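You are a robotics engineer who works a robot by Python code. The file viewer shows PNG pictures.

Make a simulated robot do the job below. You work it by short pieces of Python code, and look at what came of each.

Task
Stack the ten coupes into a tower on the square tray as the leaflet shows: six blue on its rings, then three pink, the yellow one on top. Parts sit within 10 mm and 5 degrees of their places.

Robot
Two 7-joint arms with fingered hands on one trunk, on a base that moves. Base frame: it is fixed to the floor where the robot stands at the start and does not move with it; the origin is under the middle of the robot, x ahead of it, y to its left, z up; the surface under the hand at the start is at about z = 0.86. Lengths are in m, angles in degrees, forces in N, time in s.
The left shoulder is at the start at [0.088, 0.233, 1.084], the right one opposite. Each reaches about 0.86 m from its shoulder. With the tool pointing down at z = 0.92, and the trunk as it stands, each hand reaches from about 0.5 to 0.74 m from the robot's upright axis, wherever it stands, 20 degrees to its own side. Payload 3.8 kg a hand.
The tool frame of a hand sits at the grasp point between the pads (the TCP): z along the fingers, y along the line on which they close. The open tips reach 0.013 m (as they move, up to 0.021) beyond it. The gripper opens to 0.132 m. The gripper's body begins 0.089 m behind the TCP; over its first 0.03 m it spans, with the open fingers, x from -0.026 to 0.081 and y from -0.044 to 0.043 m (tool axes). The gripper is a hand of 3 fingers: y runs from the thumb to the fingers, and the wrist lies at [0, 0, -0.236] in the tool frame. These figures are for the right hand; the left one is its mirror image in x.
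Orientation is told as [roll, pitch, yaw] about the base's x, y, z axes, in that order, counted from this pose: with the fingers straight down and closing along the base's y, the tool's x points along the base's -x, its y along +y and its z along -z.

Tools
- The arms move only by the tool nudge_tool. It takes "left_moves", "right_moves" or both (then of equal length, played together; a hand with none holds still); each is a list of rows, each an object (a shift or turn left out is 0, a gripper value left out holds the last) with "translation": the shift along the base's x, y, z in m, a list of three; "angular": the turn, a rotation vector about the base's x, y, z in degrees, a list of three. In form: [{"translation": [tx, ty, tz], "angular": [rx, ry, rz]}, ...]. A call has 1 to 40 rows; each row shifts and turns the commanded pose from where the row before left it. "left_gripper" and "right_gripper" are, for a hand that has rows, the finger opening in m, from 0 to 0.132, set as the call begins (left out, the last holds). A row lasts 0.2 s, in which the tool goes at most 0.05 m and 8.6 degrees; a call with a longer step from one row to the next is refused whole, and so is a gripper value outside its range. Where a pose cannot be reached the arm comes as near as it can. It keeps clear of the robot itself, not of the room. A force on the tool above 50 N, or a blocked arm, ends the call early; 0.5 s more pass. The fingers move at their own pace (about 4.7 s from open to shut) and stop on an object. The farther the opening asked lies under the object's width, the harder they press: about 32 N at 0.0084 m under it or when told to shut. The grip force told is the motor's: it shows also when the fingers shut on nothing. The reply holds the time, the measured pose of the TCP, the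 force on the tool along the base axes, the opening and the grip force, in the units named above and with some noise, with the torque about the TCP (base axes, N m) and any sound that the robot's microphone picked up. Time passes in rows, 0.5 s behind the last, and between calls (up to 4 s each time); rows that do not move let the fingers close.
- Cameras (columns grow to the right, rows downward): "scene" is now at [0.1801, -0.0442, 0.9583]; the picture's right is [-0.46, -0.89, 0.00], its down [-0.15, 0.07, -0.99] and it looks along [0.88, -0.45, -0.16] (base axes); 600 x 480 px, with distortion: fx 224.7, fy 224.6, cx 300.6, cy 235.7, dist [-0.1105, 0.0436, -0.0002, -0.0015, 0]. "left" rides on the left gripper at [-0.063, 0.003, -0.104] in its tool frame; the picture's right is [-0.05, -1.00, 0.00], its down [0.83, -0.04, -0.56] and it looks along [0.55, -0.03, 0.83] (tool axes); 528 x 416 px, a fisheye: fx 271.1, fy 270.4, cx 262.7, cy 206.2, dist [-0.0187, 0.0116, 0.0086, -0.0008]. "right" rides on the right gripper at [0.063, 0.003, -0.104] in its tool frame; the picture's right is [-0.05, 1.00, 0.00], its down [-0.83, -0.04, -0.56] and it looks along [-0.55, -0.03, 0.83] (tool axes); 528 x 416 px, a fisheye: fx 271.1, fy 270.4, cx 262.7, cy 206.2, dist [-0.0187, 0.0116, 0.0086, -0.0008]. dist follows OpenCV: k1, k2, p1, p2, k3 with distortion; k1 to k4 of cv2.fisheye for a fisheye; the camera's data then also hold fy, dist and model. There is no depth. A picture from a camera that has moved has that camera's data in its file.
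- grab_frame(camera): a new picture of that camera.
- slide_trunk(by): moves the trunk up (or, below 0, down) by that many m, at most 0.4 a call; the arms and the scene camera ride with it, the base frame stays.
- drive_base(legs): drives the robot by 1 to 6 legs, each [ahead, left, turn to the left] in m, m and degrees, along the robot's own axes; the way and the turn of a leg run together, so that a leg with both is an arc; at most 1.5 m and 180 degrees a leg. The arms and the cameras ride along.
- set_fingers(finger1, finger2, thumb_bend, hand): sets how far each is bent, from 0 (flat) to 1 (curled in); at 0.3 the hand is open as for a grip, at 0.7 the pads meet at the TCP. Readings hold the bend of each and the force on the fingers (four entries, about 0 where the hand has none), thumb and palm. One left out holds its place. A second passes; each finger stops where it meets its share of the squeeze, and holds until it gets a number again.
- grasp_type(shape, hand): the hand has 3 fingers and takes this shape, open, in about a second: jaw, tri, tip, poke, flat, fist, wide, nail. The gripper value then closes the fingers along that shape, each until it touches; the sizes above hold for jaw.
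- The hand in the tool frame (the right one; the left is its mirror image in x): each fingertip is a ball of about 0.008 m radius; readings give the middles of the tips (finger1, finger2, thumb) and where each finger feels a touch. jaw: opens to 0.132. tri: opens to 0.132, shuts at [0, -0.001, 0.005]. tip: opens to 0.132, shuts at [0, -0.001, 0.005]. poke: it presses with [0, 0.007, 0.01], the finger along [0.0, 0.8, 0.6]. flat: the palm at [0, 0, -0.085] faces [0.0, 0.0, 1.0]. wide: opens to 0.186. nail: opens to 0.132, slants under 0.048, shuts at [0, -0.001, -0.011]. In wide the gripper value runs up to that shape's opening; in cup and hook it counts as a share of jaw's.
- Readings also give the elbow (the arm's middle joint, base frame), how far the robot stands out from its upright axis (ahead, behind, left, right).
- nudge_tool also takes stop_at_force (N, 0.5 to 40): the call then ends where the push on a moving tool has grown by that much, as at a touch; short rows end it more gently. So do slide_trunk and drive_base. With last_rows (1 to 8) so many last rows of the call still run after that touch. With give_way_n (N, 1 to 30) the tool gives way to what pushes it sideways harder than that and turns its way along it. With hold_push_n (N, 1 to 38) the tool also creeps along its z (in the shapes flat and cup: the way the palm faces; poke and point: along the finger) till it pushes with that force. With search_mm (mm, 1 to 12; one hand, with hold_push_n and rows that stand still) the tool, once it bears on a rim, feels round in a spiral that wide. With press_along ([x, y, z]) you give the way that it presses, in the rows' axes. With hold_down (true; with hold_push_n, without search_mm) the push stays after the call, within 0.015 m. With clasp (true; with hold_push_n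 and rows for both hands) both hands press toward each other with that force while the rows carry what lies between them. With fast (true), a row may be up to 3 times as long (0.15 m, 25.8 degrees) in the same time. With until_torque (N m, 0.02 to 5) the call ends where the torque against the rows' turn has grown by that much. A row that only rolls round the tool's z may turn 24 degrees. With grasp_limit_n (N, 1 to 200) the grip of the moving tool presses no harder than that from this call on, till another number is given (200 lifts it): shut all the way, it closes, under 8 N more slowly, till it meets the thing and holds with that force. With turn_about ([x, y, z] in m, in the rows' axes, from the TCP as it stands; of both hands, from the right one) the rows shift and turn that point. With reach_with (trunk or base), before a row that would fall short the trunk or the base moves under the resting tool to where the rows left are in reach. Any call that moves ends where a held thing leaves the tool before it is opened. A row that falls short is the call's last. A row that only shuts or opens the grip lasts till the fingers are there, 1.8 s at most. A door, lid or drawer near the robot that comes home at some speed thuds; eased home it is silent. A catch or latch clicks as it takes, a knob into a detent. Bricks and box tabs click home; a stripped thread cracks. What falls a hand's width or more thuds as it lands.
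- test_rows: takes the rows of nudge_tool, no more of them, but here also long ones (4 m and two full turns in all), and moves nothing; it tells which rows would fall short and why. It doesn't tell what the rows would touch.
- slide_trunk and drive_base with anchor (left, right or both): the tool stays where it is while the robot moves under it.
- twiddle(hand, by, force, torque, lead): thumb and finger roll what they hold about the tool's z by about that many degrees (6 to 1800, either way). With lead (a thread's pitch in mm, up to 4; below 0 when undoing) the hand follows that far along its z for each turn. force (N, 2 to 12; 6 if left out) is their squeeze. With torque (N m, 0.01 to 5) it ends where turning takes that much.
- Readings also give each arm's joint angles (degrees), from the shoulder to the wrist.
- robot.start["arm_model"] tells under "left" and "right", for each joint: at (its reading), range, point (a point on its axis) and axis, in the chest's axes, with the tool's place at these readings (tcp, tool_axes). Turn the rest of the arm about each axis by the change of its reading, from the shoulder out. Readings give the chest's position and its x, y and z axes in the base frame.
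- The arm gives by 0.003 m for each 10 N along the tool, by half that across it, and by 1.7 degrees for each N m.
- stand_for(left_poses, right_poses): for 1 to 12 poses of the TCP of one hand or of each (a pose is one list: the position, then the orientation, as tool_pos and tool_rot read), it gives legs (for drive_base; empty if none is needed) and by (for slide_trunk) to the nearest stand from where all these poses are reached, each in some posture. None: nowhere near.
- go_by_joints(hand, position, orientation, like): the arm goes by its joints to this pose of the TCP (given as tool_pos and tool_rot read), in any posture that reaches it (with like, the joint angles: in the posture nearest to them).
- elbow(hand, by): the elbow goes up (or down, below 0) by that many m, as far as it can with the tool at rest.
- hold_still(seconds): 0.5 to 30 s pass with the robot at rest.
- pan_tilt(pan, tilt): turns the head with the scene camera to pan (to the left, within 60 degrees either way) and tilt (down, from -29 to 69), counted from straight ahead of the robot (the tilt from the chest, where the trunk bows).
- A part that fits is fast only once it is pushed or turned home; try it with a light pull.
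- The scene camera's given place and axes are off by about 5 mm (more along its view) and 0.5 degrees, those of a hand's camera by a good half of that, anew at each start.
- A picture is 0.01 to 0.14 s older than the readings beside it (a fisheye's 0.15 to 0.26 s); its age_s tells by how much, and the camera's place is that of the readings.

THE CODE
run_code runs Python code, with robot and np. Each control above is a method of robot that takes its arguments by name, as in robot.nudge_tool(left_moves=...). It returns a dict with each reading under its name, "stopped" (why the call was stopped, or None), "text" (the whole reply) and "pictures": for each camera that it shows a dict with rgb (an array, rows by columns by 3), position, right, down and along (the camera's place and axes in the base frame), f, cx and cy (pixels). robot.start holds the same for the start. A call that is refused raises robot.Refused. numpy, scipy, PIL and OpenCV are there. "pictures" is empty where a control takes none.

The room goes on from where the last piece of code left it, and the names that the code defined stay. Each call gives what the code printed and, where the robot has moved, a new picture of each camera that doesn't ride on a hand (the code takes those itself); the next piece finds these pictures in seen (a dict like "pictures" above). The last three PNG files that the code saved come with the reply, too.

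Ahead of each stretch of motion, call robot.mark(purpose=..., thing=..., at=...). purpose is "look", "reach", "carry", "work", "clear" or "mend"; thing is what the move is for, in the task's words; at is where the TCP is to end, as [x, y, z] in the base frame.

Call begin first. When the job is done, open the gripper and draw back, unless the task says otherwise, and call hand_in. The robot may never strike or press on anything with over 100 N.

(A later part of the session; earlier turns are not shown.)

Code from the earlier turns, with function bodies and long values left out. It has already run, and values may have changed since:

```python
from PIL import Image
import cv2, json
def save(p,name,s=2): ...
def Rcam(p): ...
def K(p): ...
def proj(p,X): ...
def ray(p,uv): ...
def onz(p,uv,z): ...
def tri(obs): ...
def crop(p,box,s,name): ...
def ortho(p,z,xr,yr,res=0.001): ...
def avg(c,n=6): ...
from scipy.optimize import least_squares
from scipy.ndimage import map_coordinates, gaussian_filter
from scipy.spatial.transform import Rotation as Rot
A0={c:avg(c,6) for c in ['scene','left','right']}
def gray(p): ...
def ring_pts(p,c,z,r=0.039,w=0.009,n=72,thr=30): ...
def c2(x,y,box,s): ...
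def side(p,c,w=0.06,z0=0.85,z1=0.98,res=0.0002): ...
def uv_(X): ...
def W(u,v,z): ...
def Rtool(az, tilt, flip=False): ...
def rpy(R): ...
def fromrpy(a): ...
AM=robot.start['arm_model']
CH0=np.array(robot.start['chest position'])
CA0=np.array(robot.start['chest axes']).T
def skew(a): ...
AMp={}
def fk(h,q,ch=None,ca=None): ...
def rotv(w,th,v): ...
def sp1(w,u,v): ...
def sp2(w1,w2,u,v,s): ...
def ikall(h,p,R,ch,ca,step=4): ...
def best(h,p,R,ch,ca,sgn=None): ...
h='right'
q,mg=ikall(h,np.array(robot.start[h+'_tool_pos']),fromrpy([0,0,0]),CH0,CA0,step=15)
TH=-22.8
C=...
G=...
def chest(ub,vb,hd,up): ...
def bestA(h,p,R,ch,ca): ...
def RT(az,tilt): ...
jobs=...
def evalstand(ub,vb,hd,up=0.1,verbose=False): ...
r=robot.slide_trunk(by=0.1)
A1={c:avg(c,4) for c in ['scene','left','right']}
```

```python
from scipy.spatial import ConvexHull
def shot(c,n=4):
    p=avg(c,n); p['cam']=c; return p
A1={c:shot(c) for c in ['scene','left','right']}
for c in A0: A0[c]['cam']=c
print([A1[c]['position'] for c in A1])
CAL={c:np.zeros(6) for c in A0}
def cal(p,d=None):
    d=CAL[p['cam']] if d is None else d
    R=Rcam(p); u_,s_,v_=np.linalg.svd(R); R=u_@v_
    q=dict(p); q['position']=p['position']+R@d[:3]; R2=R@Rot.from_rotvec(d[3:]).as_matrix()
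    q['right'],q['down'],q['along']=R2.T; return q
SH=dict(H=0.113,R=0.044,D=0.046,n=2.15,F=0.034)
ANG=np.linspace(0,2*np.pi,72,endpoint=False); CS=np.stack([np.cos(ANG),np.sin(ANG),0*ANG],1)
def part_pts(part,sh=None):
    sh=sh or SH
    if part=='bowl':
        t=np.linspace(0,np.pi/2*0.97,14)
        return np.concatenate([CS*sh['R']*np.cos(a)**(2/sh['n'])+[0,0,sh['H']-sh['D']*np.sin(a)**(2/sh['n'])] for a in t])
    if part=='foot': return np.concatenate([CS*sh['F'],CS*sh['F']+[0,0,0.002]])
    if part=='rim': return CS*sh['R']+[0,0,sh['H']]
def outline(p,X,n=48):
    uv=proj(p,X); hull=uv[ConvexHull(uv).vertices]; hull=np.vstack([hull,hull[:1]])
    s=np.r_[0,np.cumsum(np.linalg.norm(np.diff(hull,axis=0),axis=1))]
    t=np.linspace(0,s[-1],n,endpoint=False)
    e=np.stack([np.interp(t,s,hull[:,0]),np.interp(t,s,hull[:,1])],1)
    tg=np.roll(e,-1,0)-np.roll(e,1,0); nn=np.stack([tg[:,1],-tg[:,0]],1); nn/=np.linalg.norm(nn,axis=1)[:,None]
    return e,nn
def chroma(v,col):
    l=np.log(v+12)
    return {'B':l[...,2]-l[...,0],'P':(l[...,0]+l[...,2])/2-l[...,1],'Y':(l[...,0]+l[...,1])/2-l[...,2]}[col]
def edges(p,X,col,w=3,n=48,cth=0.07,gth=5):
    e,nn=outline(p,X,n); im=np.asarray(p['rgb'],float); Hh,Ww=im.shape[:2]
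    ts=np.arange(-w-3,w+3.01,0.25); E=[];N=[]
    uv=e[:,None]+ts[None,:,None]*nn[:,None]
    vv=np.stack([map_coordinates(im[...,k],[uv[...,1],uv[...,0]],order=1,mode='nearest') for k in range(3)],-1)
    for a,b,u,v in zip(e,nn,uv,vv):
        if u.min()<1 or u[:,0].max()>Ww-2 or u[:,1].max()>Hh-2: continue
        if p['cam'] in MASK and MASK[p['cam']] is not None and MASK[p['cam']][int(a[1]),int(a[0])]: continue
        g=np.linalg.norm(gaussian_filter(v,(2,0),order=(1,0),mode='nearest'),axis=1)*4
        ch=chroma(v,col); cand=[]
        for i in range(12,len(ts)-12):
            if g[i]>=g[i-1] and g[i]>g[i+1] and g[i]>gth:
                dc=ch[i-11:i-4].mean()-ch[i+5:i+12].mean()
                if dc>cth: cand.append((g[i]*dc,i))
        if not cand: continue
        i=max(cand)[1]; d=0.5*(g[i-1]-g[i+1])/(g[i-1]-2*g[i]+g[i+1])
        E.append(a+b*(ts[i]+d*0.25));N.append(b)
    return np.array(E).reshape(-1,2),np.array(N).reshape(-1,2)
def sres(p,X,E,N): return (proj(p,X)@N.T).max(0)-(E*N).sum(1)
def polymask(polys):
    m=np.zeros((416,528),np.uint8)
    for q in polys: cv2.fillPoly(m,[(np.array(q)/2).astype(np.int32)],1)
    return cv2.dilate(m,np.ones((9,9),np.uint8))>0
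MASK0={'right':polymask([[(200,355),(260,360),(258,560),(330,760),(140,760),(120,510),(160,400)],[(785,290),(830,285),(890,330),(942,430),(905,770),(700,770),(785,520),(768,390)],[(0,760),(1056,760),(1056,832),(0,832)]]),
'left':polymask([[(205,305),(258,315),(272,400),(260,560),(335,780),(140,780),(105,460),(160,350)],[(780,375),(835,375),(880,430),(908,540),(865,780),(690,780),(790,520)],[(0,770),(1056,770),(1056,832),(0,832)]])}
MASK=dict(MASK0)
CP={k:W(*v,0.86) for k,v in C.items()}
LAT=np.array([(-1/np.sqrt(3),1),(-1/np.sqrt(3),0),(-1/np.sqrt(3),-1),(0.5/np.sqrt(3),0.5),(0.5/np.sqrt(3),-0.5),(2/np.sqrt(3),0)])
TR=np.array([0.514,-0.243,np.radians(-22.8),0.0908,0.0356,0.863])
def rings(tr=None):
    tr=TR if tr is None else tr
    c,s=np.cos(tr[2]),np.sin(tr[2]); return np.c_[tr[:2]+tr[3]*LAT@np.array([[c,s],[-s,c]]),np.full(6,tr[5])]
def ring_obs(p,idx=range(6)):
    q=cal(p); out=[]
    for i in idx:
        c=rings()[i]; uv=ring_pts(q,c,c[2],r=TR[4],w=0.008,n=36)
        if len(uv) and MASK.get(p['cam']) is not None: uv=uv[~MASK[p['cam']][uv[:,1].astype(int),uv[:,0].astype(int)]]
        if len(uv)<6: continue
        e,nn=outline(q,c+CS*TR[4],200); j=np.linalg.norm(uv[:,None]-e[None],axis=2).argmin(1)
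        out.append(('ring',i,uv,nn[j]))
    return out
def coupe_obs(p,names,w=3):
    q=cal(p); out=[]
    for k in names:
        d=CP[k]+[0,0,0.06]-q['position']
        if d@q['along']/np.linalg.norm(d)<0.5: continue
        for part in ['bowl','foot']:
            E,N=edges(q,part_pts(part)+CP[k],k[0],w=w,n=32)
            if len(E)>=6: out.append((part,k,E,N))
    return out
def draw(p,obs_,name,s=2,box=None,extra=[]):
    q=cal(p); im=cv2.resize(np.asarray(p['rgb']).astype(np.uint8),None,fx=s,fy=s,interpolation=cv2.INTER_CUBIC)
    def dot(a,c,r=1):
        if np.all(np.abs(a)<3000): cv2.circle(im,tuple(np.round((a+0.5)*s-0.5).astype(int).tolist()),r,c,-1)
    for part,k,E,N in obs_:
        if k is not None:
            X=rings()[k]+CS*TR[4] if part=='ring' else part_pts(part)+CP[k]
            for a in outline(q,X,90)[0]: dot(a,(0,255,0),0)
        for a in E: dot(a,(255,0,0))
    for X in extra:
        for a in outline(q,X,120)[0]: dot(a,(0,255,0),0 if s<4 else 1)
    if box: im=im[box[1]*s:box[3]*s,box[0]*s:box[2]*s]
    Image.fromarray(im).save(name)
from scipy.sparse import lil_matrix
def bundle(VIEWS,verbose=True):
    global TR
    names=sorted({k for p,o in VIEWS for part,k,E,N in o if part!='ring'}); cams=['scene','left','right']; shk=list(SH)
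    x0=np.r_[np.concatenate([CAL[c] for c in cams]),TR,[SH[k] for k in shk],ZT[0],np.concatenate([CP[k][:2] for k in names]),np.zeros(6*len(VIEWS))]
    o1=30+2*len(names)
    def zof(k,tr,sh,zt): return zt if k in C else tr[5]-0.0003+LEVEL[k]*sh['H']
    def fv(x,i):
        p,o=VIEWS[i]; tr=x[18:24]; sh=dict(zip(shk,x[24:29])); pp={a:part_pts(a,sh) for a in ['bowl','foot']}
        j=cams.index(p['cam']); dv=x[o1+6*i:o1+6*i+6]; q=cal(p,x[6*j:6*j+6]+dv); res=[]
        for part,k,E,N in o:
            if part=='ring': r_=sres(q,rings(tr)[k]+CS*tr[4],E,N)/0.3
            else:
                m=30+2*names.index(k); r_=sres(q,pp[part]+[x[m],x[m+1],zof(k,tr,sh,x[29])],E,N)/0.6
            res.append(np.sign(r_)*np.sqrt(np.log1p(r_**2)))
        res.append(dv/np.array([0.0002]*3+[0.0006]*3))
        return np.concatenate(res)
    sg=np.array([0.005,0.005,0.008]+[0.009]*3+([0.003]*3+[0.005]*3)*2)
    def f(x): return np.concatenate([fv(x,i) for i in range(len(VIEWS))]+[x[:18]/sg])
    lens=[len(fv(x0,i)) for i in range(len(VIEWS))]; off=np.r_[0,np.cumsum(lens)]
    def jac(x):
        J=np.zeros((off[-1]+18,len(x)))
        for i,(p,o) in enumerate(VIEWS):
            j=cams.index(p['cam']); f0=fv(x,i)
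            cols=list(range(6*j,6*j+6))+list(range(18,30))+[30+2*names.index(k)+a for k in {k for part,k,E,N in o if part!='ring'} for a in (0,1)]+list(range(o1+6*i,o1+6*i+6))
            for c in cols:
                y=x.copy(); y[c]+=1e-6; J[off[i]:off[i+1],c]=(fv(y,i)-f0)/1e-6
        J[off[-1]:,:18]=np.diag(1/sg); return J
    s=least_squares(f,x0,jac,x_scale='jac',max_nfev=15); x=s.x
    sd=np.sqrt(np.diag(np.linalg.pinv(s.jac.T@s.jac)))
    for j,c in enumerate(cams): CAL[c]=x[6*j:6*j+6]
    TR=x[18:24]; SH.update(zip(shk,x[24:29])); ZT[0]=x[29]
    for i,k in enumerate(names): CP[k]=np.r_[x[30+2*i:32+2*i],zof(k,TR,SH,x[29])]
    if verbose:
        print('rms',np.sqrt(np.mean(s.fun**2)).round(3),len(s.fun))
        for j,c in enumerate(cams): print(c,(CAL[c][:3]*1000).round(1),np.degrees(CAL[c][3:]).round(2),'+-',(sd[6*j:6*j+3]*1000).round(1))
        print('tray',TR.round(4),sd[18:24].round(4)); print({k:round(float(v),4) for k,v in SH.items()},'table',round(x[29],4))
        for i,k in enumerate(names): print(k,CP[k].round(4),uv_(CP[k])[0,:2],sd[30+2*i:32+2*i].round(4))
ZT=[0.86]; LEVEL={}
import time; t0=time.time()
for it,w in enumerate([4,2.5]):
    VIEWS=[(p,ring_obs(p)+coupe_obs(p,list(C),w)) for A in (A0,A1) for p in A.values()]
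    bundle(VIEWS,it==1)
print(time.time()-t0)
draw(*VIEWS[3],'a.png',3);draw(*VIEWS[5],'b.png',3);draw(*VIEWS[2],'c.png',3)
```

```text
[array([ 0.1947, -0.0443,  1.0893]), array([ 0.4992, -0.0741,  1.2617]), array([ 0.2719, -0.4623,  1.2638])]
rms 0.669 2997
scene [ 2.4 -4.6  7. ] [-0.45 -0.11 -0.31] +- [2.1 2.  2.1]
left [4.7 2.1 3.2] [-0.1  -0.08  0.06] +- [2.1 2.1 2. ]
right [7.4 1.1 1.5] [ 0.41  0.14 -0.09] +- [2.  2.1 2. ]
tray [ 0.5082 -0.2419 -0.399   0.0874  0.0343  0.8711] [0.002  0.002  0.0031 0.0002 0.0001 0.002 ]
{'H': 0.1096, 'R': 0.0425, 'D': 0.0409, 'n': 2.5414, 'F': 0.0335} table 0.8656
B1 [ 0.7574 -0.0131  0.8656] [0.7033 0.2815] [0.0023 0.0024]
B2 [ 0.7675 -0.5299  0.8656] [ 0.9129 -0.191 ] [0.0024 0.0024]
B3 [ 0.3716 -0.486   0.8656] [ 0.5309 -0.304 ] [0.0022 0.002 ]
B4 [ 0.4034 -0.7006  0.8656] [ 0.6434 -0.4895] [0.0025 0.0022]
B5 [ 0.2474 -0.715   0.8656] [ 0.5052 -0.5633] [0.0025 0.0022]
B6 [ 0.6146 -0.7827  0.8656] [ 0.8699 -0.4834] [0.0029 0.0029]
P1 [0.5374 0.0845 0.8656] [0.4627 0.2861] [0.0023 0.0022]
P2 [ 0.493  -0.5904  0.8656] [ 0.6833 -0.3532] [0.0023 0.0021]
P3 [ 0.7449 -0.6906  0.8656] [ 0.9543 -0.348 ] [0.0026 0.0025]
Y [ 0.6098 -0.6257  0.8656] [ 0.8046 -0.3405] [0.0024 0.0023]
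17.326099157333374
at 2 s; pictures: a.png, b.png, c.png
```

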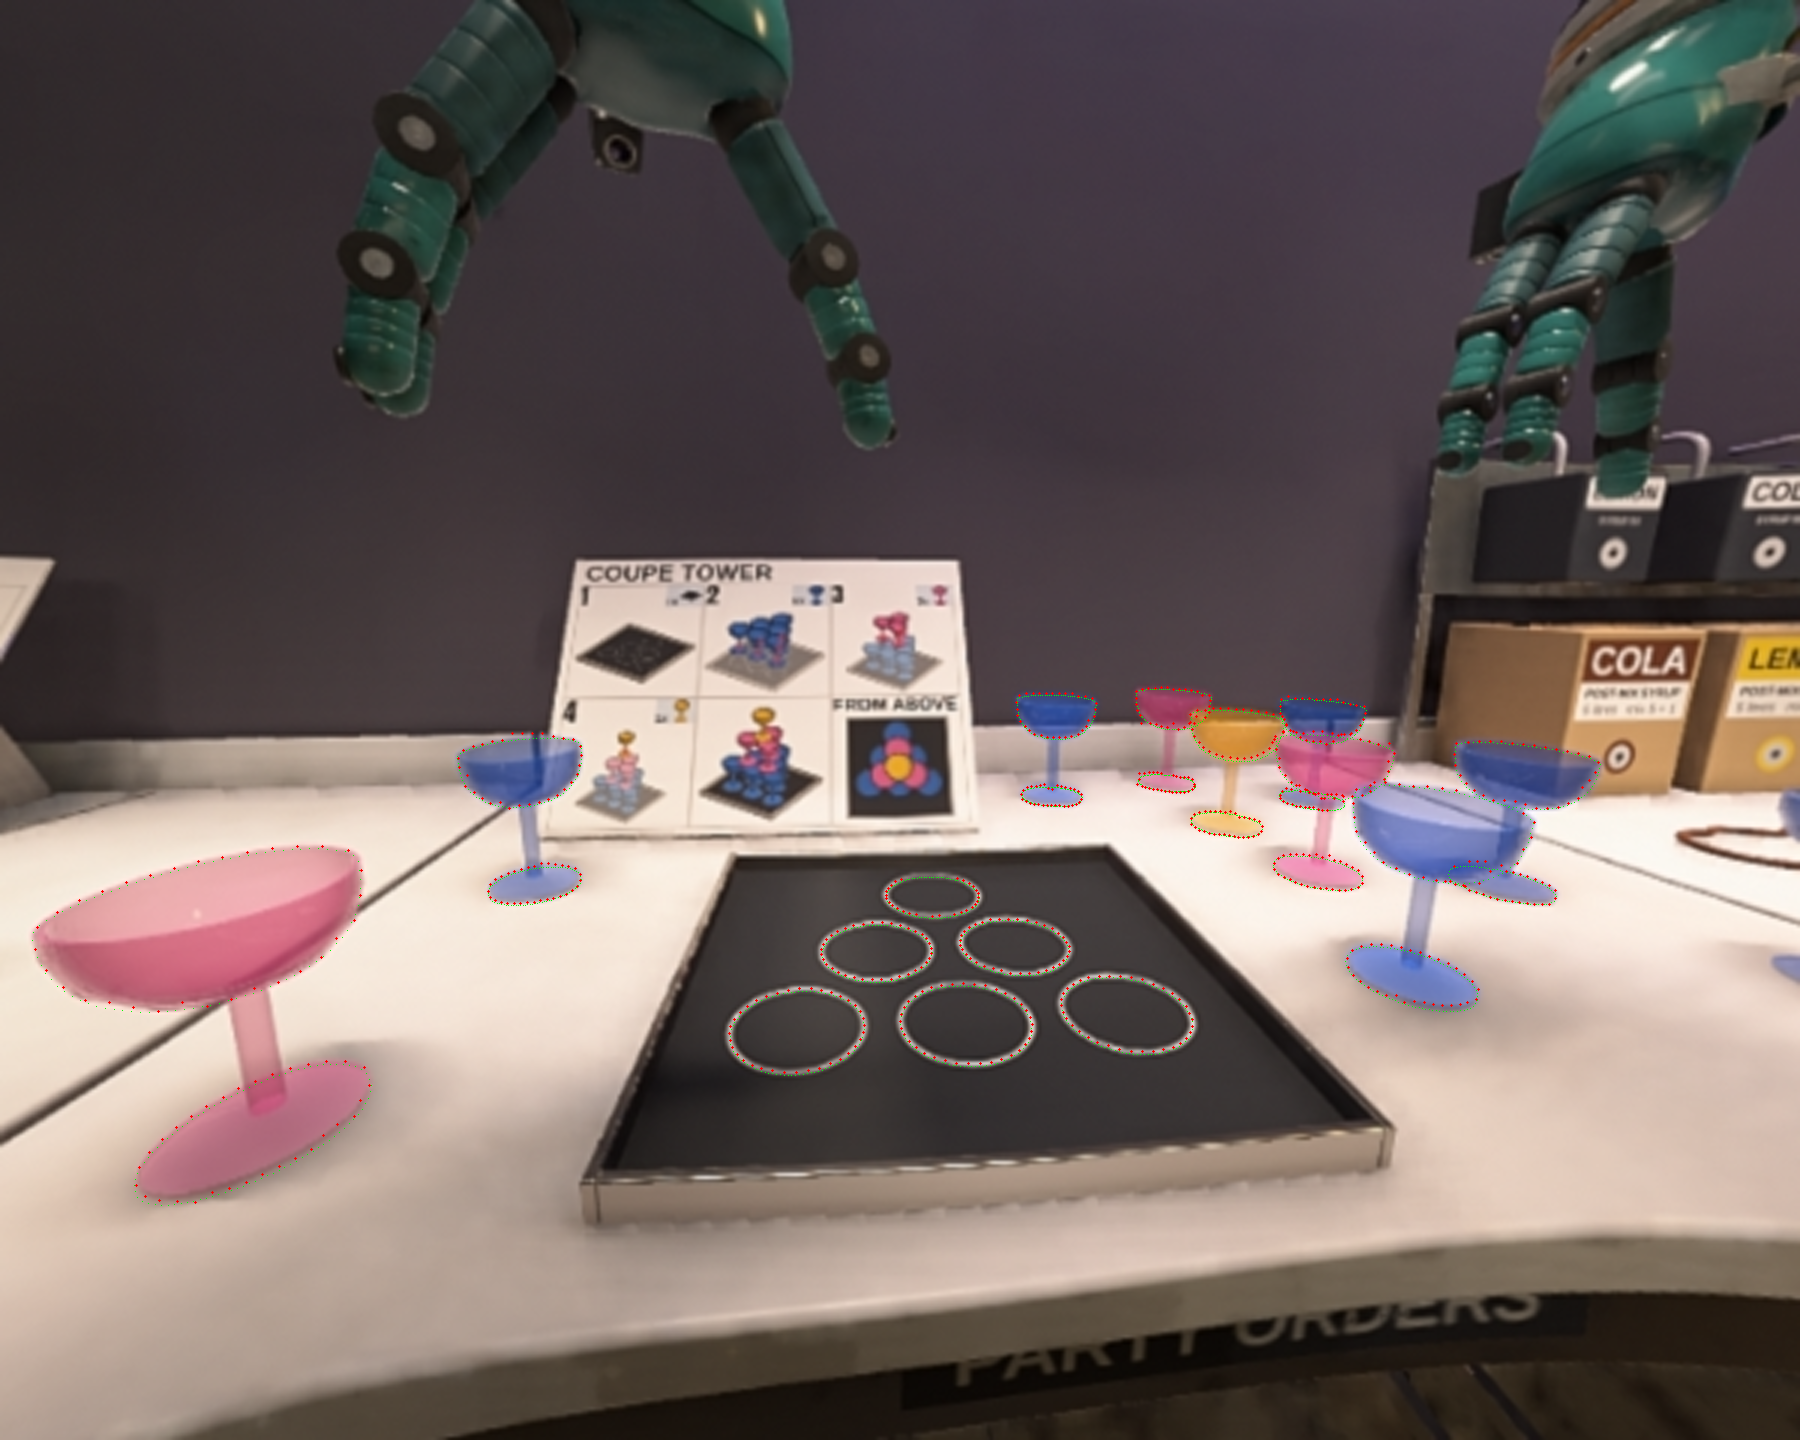

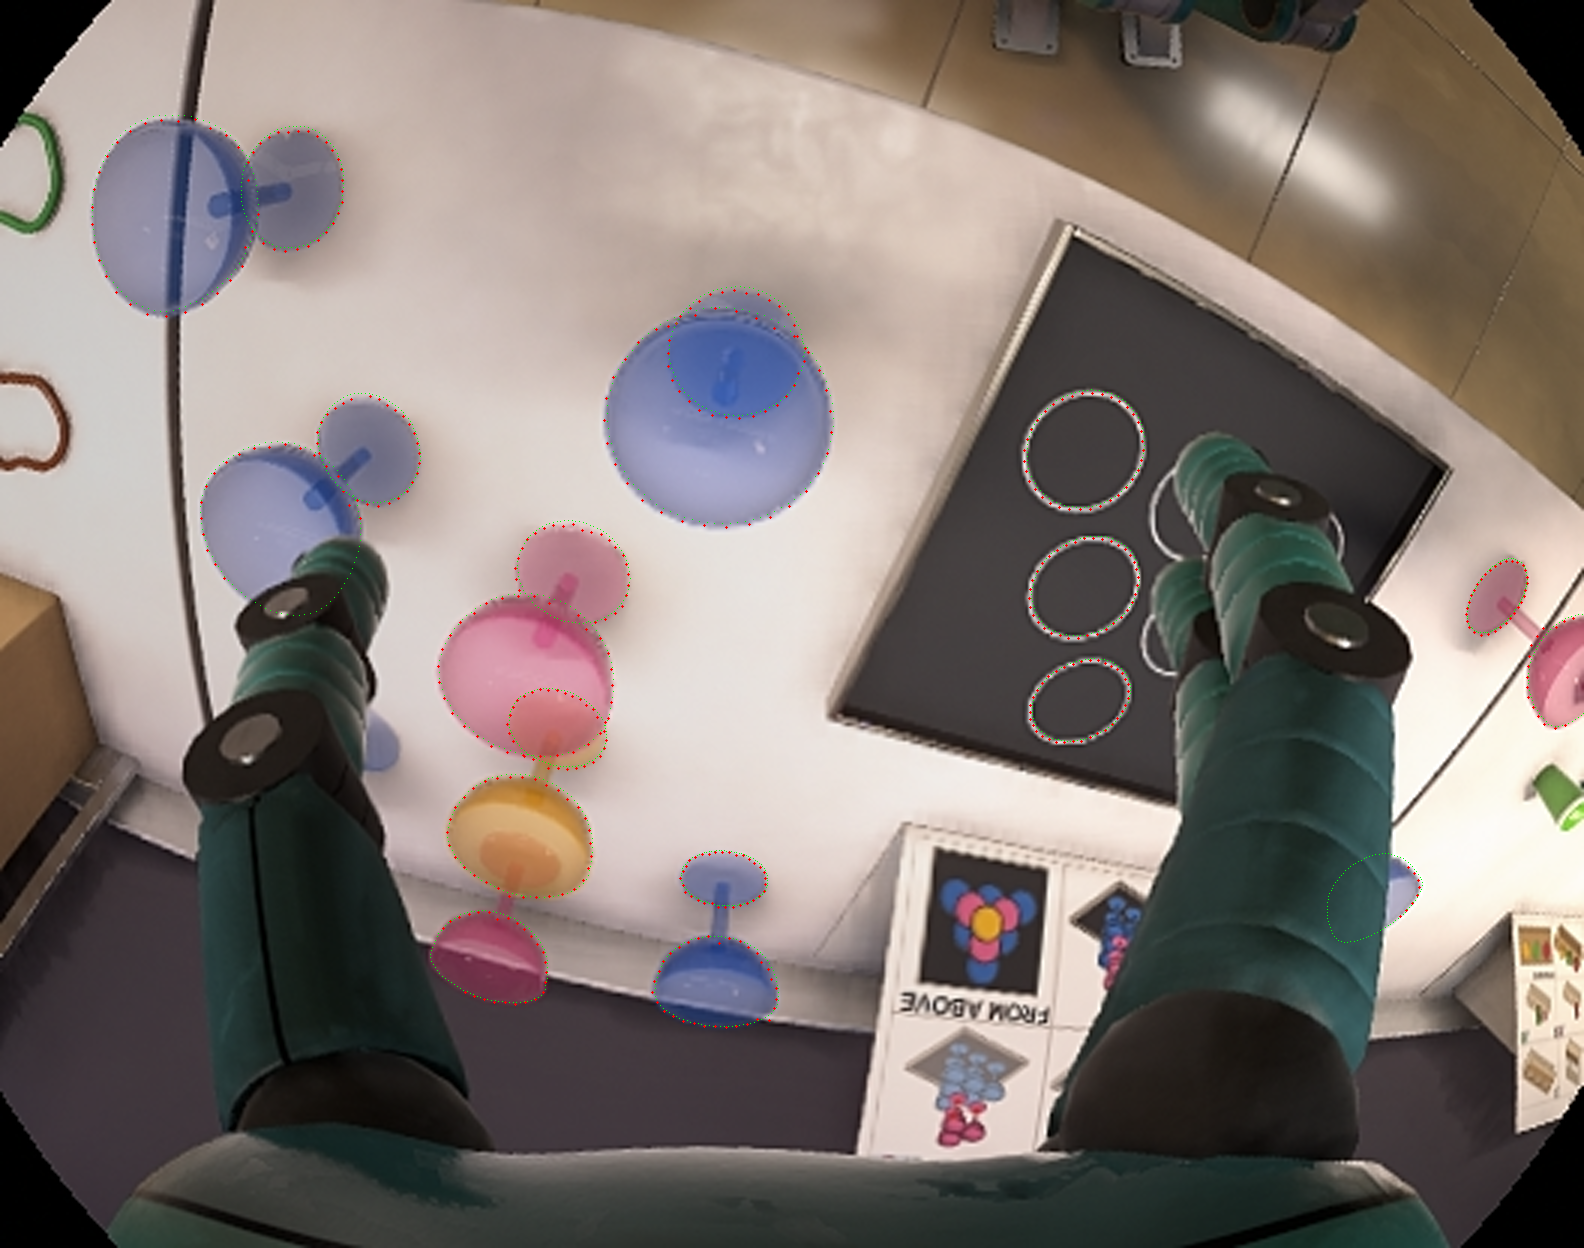

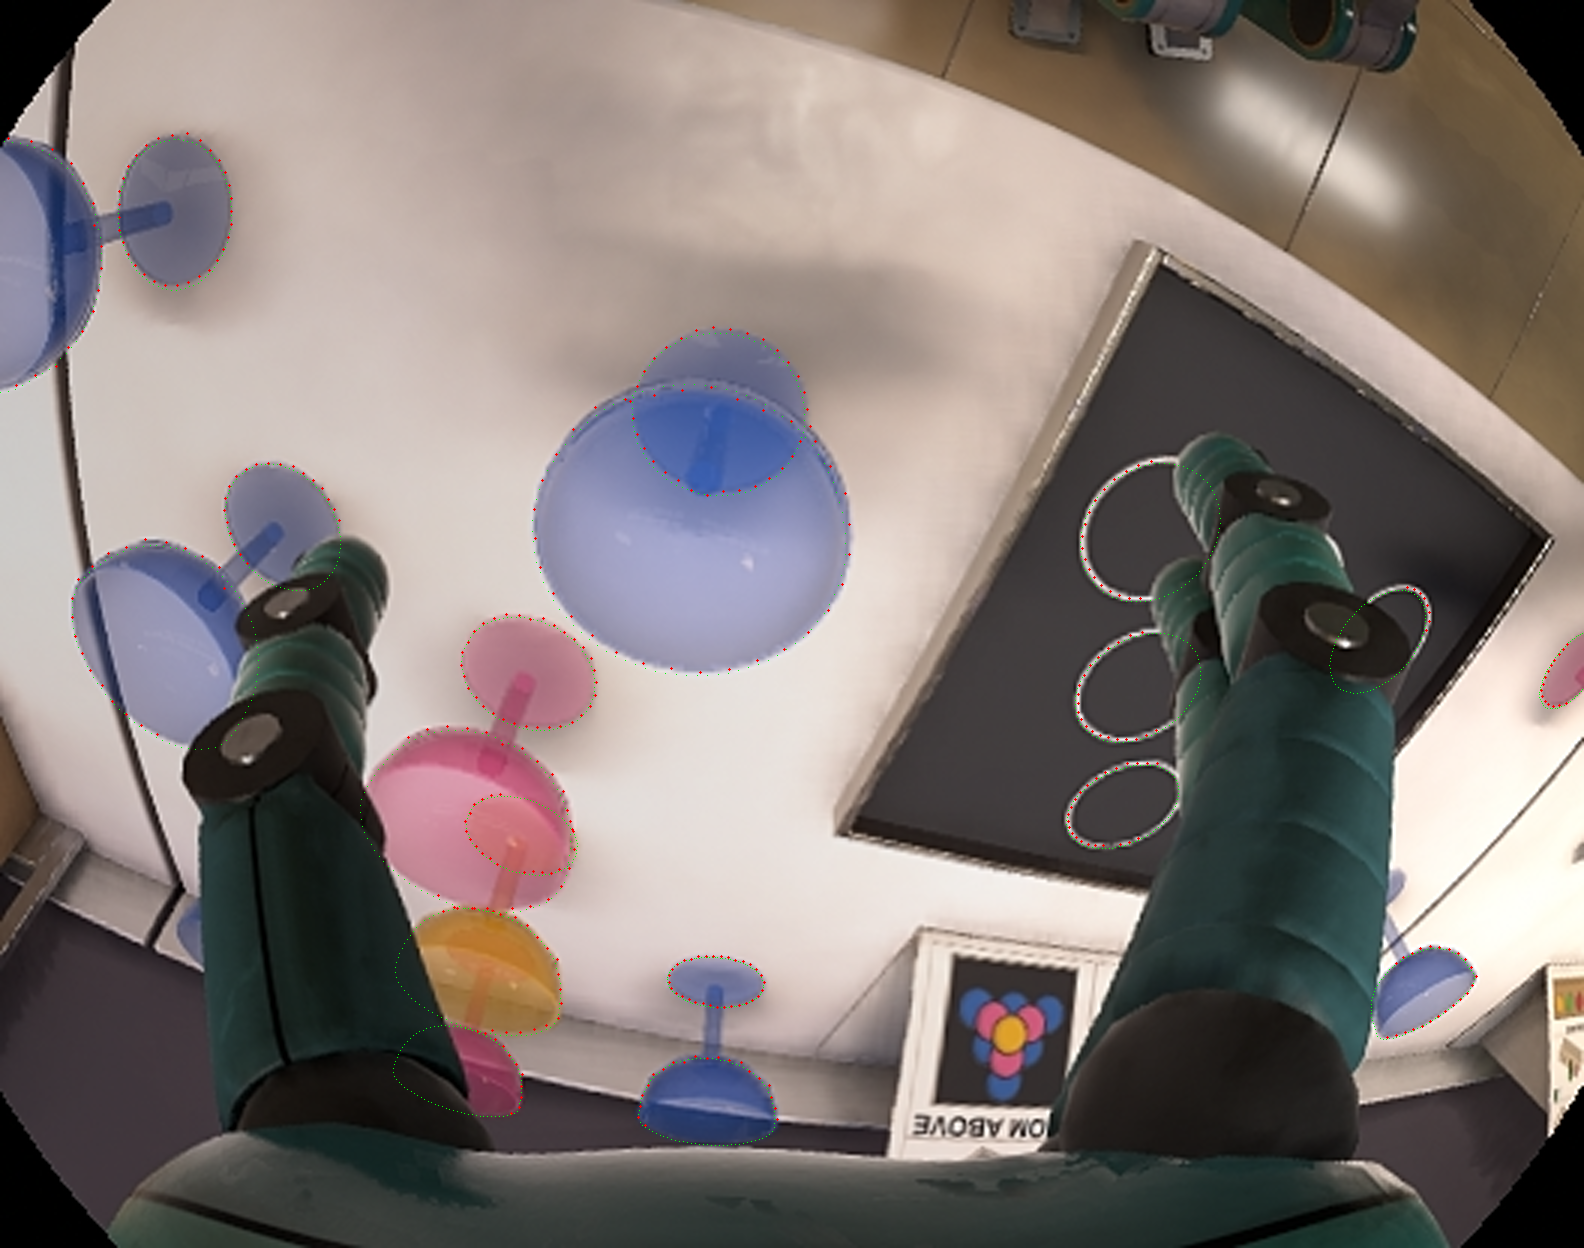

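```python
ST=robot.hold_still(seconds=0.5)
def brief(r,h):
    print(r['t'],h,'stop',r['stopped'],'pos',r[h+'_tool_pos'],'rot',r[h+'_tool_rot'],'F',r[h+'_force'],'w',r[h+'_gripper_width'],'g',r[h+'_grasp_force'],'ff',r[h+'_finger forces'],'q',r[h+'_joint angles'],'chest',r['chest position'])
    ex=[k for k in r if k not in robot.start and k!='pictures']
    if ex: print('   ',{k:r[k] for k in ex})
brief(ST,'left');brief(ST,'right')
A1={c:shot(c) for c in ['scene','left','right']}
print([A1[c]['position'] for c in A1])
for it,w in enumerate([3,2.5]):
    VIEWS=[(p,ring_obs(p)+coupe_obs(p,list(C),w)) for A in (A0,A1) for p in A.values()]
    bundle(VIEWS,it==1)
SPH=np.array([[np.cos(a)*np.cos(b),np.sin(a)*np.cos(b),np.sin(b)] for a in ANG[::2] for b in np.linspace(-1.5,1.5,19)])
def pose(r,h): return np.array(r[h+'_tool_pos']),fromrpy(r[h+'_tool_rot'])
def tips(r,h):
    p,R=pose(r,h); return p+np.array(r[h+'_fingertips'])@R.T
draw(A1['right'],[],'a.png',4,(60,120,500,260),[t+SPH*0.008 for t in tips(ST,'right')])
draw(A1['left'],[],'b.png',4,(40,120,480,260),[t+SPH*0.008 for t in tips(ST,'left')])
draw(A1['scene'],[],'c.png',4,(100,80,570,180),[t+SPH*0.008 for h in AM for t in tips(ST,h)])
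```

```text
2.4 left stop None pos [0.4326, -0.0768, 1.1603] rot [0.0, 0.0, -0.1] F [0.2, 0.1, -0.1] w 0.1318 g 0.1 ff [0.1, 0.1, 0.1, 0.0, 0.0, 0.1] q [116.8, 22.1, -61.6, 68.7, -77.1, 107.3, -14.3] chest [-0.0104, -0.0003, 1.1766]
    {'left_mean force': [0.15, 0.28, 0.01], 'right_mean force': [-0.03, 0.25, 0.3]}
2.4 right stop None pos [0.3304, -0.4653, 1.1606] rot [0.0, 0.1, -0.1] F [0.0, 0.7, -0.3] w 0.132 g 0.2 ff [0.1, 0.0, 0.0, 0.1, 0.0, 0.1] q [-23.6, 111.6, 55.2, 97.1, 114.1, -106.8, -70.0] chest [-0.0104, -0.0003, 1.1766]
    {'left_mean force': [0.15, 0.28, 0.01], 'right_mean force': [-0.03, 0.25, 0.3]}
[array([ 0.194 , -0.0442,  1.0896]), array([ 0.4961, -0.0742,  1.265 ]), array([ 0.271 , -0.4618,  1.2659])]
rms 0.614 3027
scene [ 0.4 -2.3  2.1] [-0.45 -0.1  -0.31] +- [2.1 2.  2.1]
left [ 1.  -0.7  0.3] [-0.13 -0.04 -0.01] +- [2.1 2.1 2. ]
right [ 2.3  0.5 -0.4] [ 0.35  0.1  -0.07] +- [2.  2.1 2. ]
tray [ 0.5114 -0.242  -0.3992  0.0894  0.0351  0.8665] [0.0021 0.002  0.0031 0.0002 0.0001 0.002 ]
{'H': 0.112, 'R': 0.0435, 'D': 0.042, 'n': 2.5384, 'F': 0.0342} table 0.8608
B1 [ 0.7666 -0.008   0.8608] [0.7098 0.2897] [0.0023 0.0024]
B2 [ 0.7773 -0.5368  0.8608] [ 0.9245 -0.1936] [0.0024 0.0024]
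B3 [ 0.3716 -0.4915  0.8608] [ 0.533  -0.3091] [0.0022 0.002 ]
B4 [ 0.4041 -0.7108  0.8608] [ 0.648  -0.4987] [0.0025 0.0022]
B5 [ 0.2446 -0.7255  0.8608] [ 0.5066 -0.574 ] [0.0025 0.0022]
B6 [ 0.6203 -0.7957  0.8608] [ 0.8802 -0.4932] [0.0029 0.0029]
P1 [0.5413 0.0916 0.8608] [0.4635 0.2942] [0.0023 0.0022]
P2 [ 0.4958 -0.5984  0.8608] [ 0.6889 -0.3595] [0.0023 0.0021]
P3 [ 0.7542 -0.7014  0.8608] [ 0.9671 -0.3544] [0.0027 0.0025]
Y [ 0.6157 -0.6349  0.8608] [ 0.8136 -0.3467] [0.0024 0.0023]
at 2 s; pictures: scene, a.png, b.png, c.png
```

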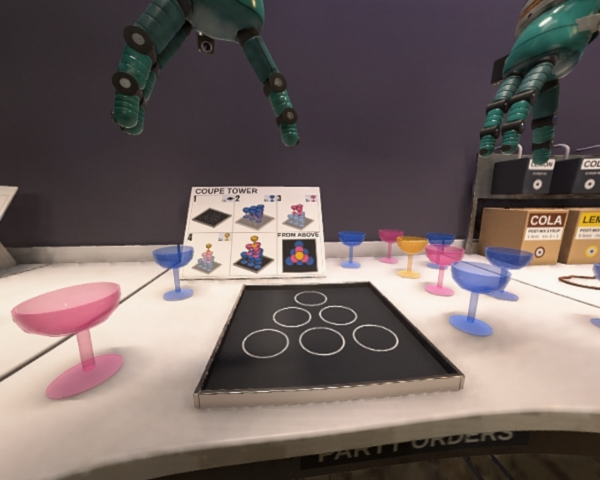

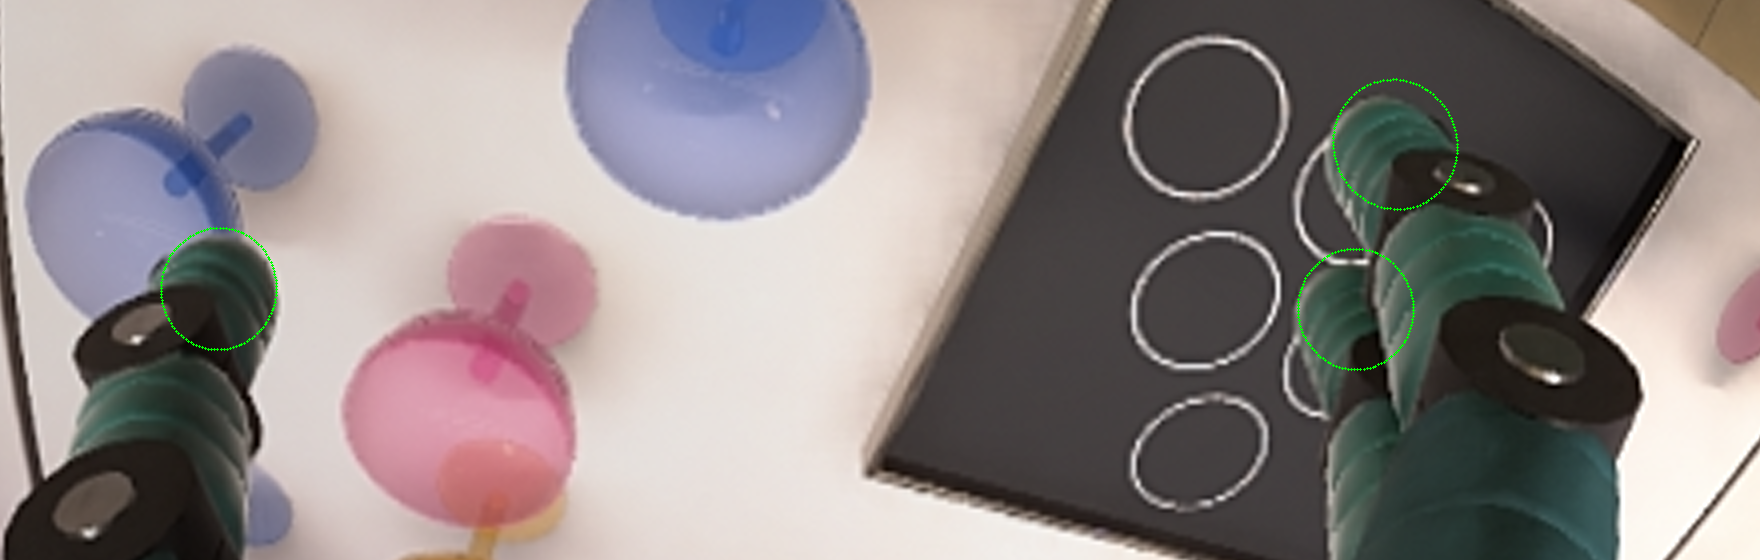

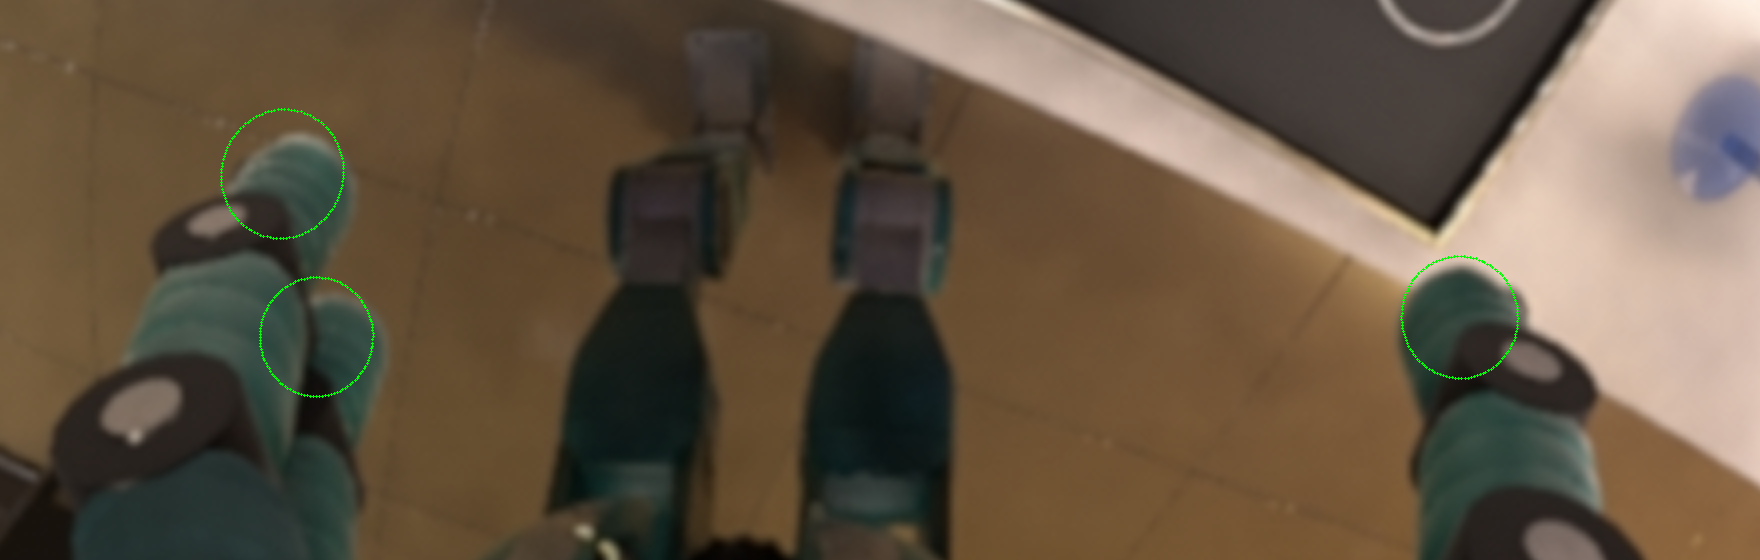

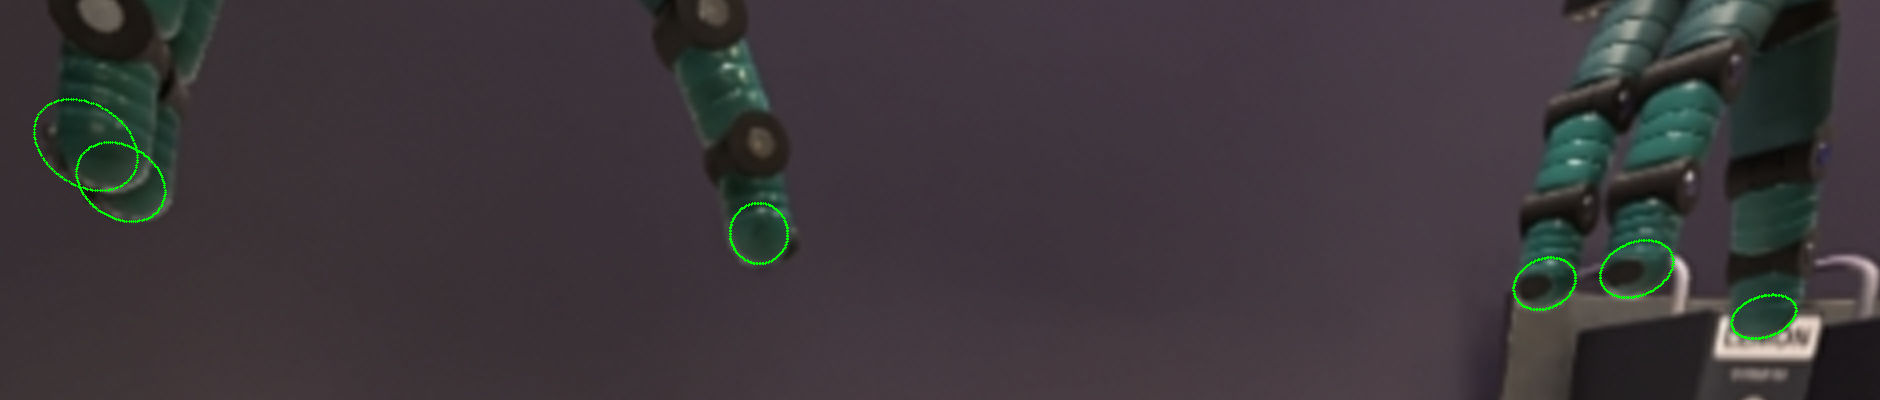

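```python
CH1=np.array(ST['chest position']);CA1=np.array(ST['chest axes']).T
def chest(ub,vb,hd,up):
    Rz=Rot.from_euler('z',hd,degrees=True).as_matrix()
    return W(ub,vb,0)+Rz@CH1,Rz@CA1
print(0,0,0,*evalstand(0,0,0))
for ub,hd,vb in [(0.14,0,-0.12),(0.18,0,-0.1),(0.18,0,-0.16),(0.21,0,-0.1),(0.21,0,-0.16),(0.21,-10,-0.14)]:
    print(ub,hd,vb,*evalstand(ub,vb,hd))
h='right'
for nm,p,az in [('now',np.array(ST['right_tool_pos']),22.8),('B3',CP['B3']+[0,0,0.112],10),('B3up',CP['B3']+[0,0,0.18],10),('R6',rings()[5]+[0,0,0.112],10)]:
    q,mg=ikall(h,p,RT(az,0),CH1,CA1,step=20); print(nm)
    for a,b in zip(q,mg):
        if b>-3 and a[5]<0 and a[4]>0: print(a.round(0),round(b),fk(h,a,CH1,CA1)[2][3].round(2))
```

```text
0 0 0 B3:0/21/31 B2:99/0/0 B6:99/0/0 B4:10/29/32 B1:99/0/0 B5:0/25/34 P3:99/0/0 P1:10/41/20 P2:0/22/28 Y:30/38/38
0.14 0 -0.12 B3:0/7/39 B2:20/29/42 B6:10/29/28 B4:0/25/31 B1:15/34/34 B5:0/4/17 P3:25/17/30 P1:0/33/32 P2:0/26/32 Y:0/26/20
0.18 0 -0.1 B3:99/0/0 B2:10/30/37 B6:0/18/27 B4:0/22/22 B1:10/36/28 B5:99/0/0 P3:20/37/25 P1:0/29/32 P2:0/22/23 Y:0/27/20
0.18 0 -0.16 B3:99/0/0 B2:15/37/44 B6:0/22/37 B4:0/25/33 B1:10/32/28 B5:99/0/0 P3:15/15/38 P1:0/32/32 P2:0/27/32 Y:0/28/21
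0.21 0 -0.1 B3:99/0/0 B2:10/32/33 B6:0/21/22 B4:0/18/18 B1:0/25/27 B5:99/0/0 P3:10/26/29 P1:0/23/32 P2:0/20/19 Y:0/26/20
0.21 0 -0.16 B3:99/0/0 B2:10/31/43 B6:0/25/32 B4:0/21/30 B1:0/18/25 B5:99/0/0 P3:10/27/38 P1:0/30/33 P2:0/25/28 Y:0/28/21
0.21 -10 -0.14 B3:0/0/40 B2:15/32/43 B6:0/22/37 B4:0/20/34 B1:0/27/17 B5:0/9/18 P3:20/33/35 P1:0/21/28 P2:0/30/33 Y:0/28/21
now
[ -66.  111.   98.   97.  111. -108.  -70.] 0 [ 0.06 -0.54  1.3 ]
[ -46.  111.   78.   97.  113. -107.  -70.] 8 [ 0.06 -0.54  1.3 ]
[ -26.  111.   58.   97.  114. -107.  -70.] 8 [ 0.06 -0.54  1.3 ]
[  -6.  112.   37.   98.  115. -106.  -70.] 9 [ 0.06 -0.54  1.3 ]
[  14.  113.   17.   99.  116. -105.  -70.] 10 [ 0.05 -0.54  1.31]
[ 14. 147. -17.  99. 146. -77. -94.] 0 [ 0.04 -0.43  1.44]
[  54.  109.  -20.  102.  114. -108.  -69.] 7 [ 0.06 -0.54  1.29]
[  74.  110.  -41.  103.  114. -108.  -69.] 7 [ 0.06 -0.54  1.3 ]
[  94.  110.  -62.  104.  113. -107.  -69.] 8 [ 0.06 -0.54  1.3 ]
[ 114.  110.  -82.  105.  112. -107.  -69.] 8 [ 0.06 -0.54  1.3 ]
[ 134.  110. -102.  105.  111. -107.  -69.] 8 [ 0.06 -0.54  1.3 ]
[ 154.  110. -123.  104.  110. -107.  -69.] 8 [ 0.06 -0.54  1.3 ]
B3
[-66. 116.  64.  97. 108. -73. -63.] 0 [ 0.09 -0.53  1.29]
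[-46. 118.  41.  98. 111. -71. -64.] 20 [ 0.09 -0.53  1.3 ]
[-26. 125.  14.  99. 120. -63. -68.] 22 [ 0.1  -0.51  1.33]
[ 34. 101. -27. 103. 100. -84. -59.] 31 [ 0.08 -0.55  1.24]
[ 54. 104. -51. 104. 103. -79. -60.] 36 [ 0.08 -0.55  1.26]
[ 74. 106. -73. 105. 104. -77. -61.] 38 [ 0.08 -0.55  1.27]
[ 94. 106. -95. 105. 104. -75. -61.] 39 [ 0.09 -0.54  1.28]
[ 114.  105. -117.  105.  104.  -73.  -62.] 30 [ 0.09 -0.54  1.29]
[ 134.  103. -139.  104.  106.  -71.  -63.] 8 [ 0.09 -0.54  1.3 ]
B3up
[-66. 114.  75.  95. 108. -86. -63.] 0 [ 0.08 -0.54  1.29]
[-46. 115.  54.  95. 111. -84. -64.] 20 [ 0.08 -0.53  1.3 ]
[-26. 117.  32.  96. 114. -82. -65.] 30 [ 0.08 -0.53  1.31]
[ 34. 100. -15. 101. 102. -96. -60.] 19 [ 0.08 -0.55  1.24]
[ 54. 106. -40. 102. 106. -90. -61.] 25 [ 0.08 -0.55  1.27]
[ 74. 107. -62. 103. 107. -88. -61.] 27 [ 0.08 -0.55  1.28]
[ 94. 107. -84. 103. 107. -87. -62.] 28 [ 0.08 -0.54  1.28]
[ 114.  107. -105.  103.  106.  -86.  -62.] 29 [ 0.08 -0.54  1.29]
[ 134.  107. -126.  102.  107.  -84.  -63.] 21 [ 0.08 -0.54  1.3 ]
[ 154.  105. -149.  101.  108.  -82.  -64.] -2 [ 0.08 -0.53  1.31]
R6
[ 94.  51. -77.  56.  96. -89. -53.] 26 [ 0.32 -0.38  1.22]
[ 114.   48. -124.   55.  133.  -71.  -61.] 23 [ 0.32 -0.34  1.29]
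at 2 s; pictures: none, as the robot has not moved
```

```python
tgt=np.r_[CP['B3'][:2],1.03]; Rg=RT(15,0)
q,mg=ikall('right',tgt,Rg,CH1,CA1,step=2)
k=np.abs(q-[84,107,-73,103,107,-87,-62]).sum(1).argmin(); q1=q[k]; q0=np.array(ST['right_joint angles'])
print(q1.round(1))
dev=0
for s in np.linspace(0,1,9):
    p,R,_,_=fk('right',q0+(q1-q0)*s,CH1,CA1); print(p.round(3),rpy(R).round(0)); dev=max(dev,np.abs(rpy(R)[:2]).max())
if dev<12:
    robot.mark(purpose='reach',thing='first blue coupe',at=[*CP['B3'][:2].round(4),0.973])
    ST=robot.go_by_joints(hand='right',position=tgt.tolist(),orientation=rpy(Rg).tolist(),like=q1.tolist())
    brief(ST,'right'); print(tgt,rpy(Rg))
    pr=shot('right'); draw(pr,ring_obs(pr)+coupe_obs(pr,list(C)),'a.png',2)
```

```text
[ 84.  107.1 -74.7 103.4 106.4 -85.6 -66.5]
[ 0.331 -0.466  1.161] [0. 0. 0.]
[ 0.337 -0.475  1.145] [-0. -0. -2.]
[ 0.342 -0.484  1.128] [-1. -1. -4.]
[ 0.348 -0.49   1.111] [-0. -1. -5.]
[ 0.354 -0.494  1.094] [-0. -1. -6.]
[ 0.359 -0.496  1.076] [-0. -1. -7.]
[ 0.364 -0.496  1.06 ] [ 0. -0. -8.]
[ 0.369 -0.494  1.044] [ 0. -0. -8.]
[ 0.372 -0.491  1.03 ] [-0. -0. -8.]
6.5 right stop None pos [0.3717, -0.4915, 1.0305] rot [0.2, -0.3, -7.9] F [0.3, 0.5, -0.3] w 0.132 g 0.1 ff [0.1, 0.0, 0.1, 0.1, 0.1, 0.0] q [74.4, 107.2, -64.8, 103.4, 106.5, -85.6, -66.4] chest [-0.0108, -0.0002, 1.1767]
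[ 0.37155782 -0.49146203  1.03      ] [ 0.   0.  -7.8]
at 7 s; pictures: scene, a.png
```

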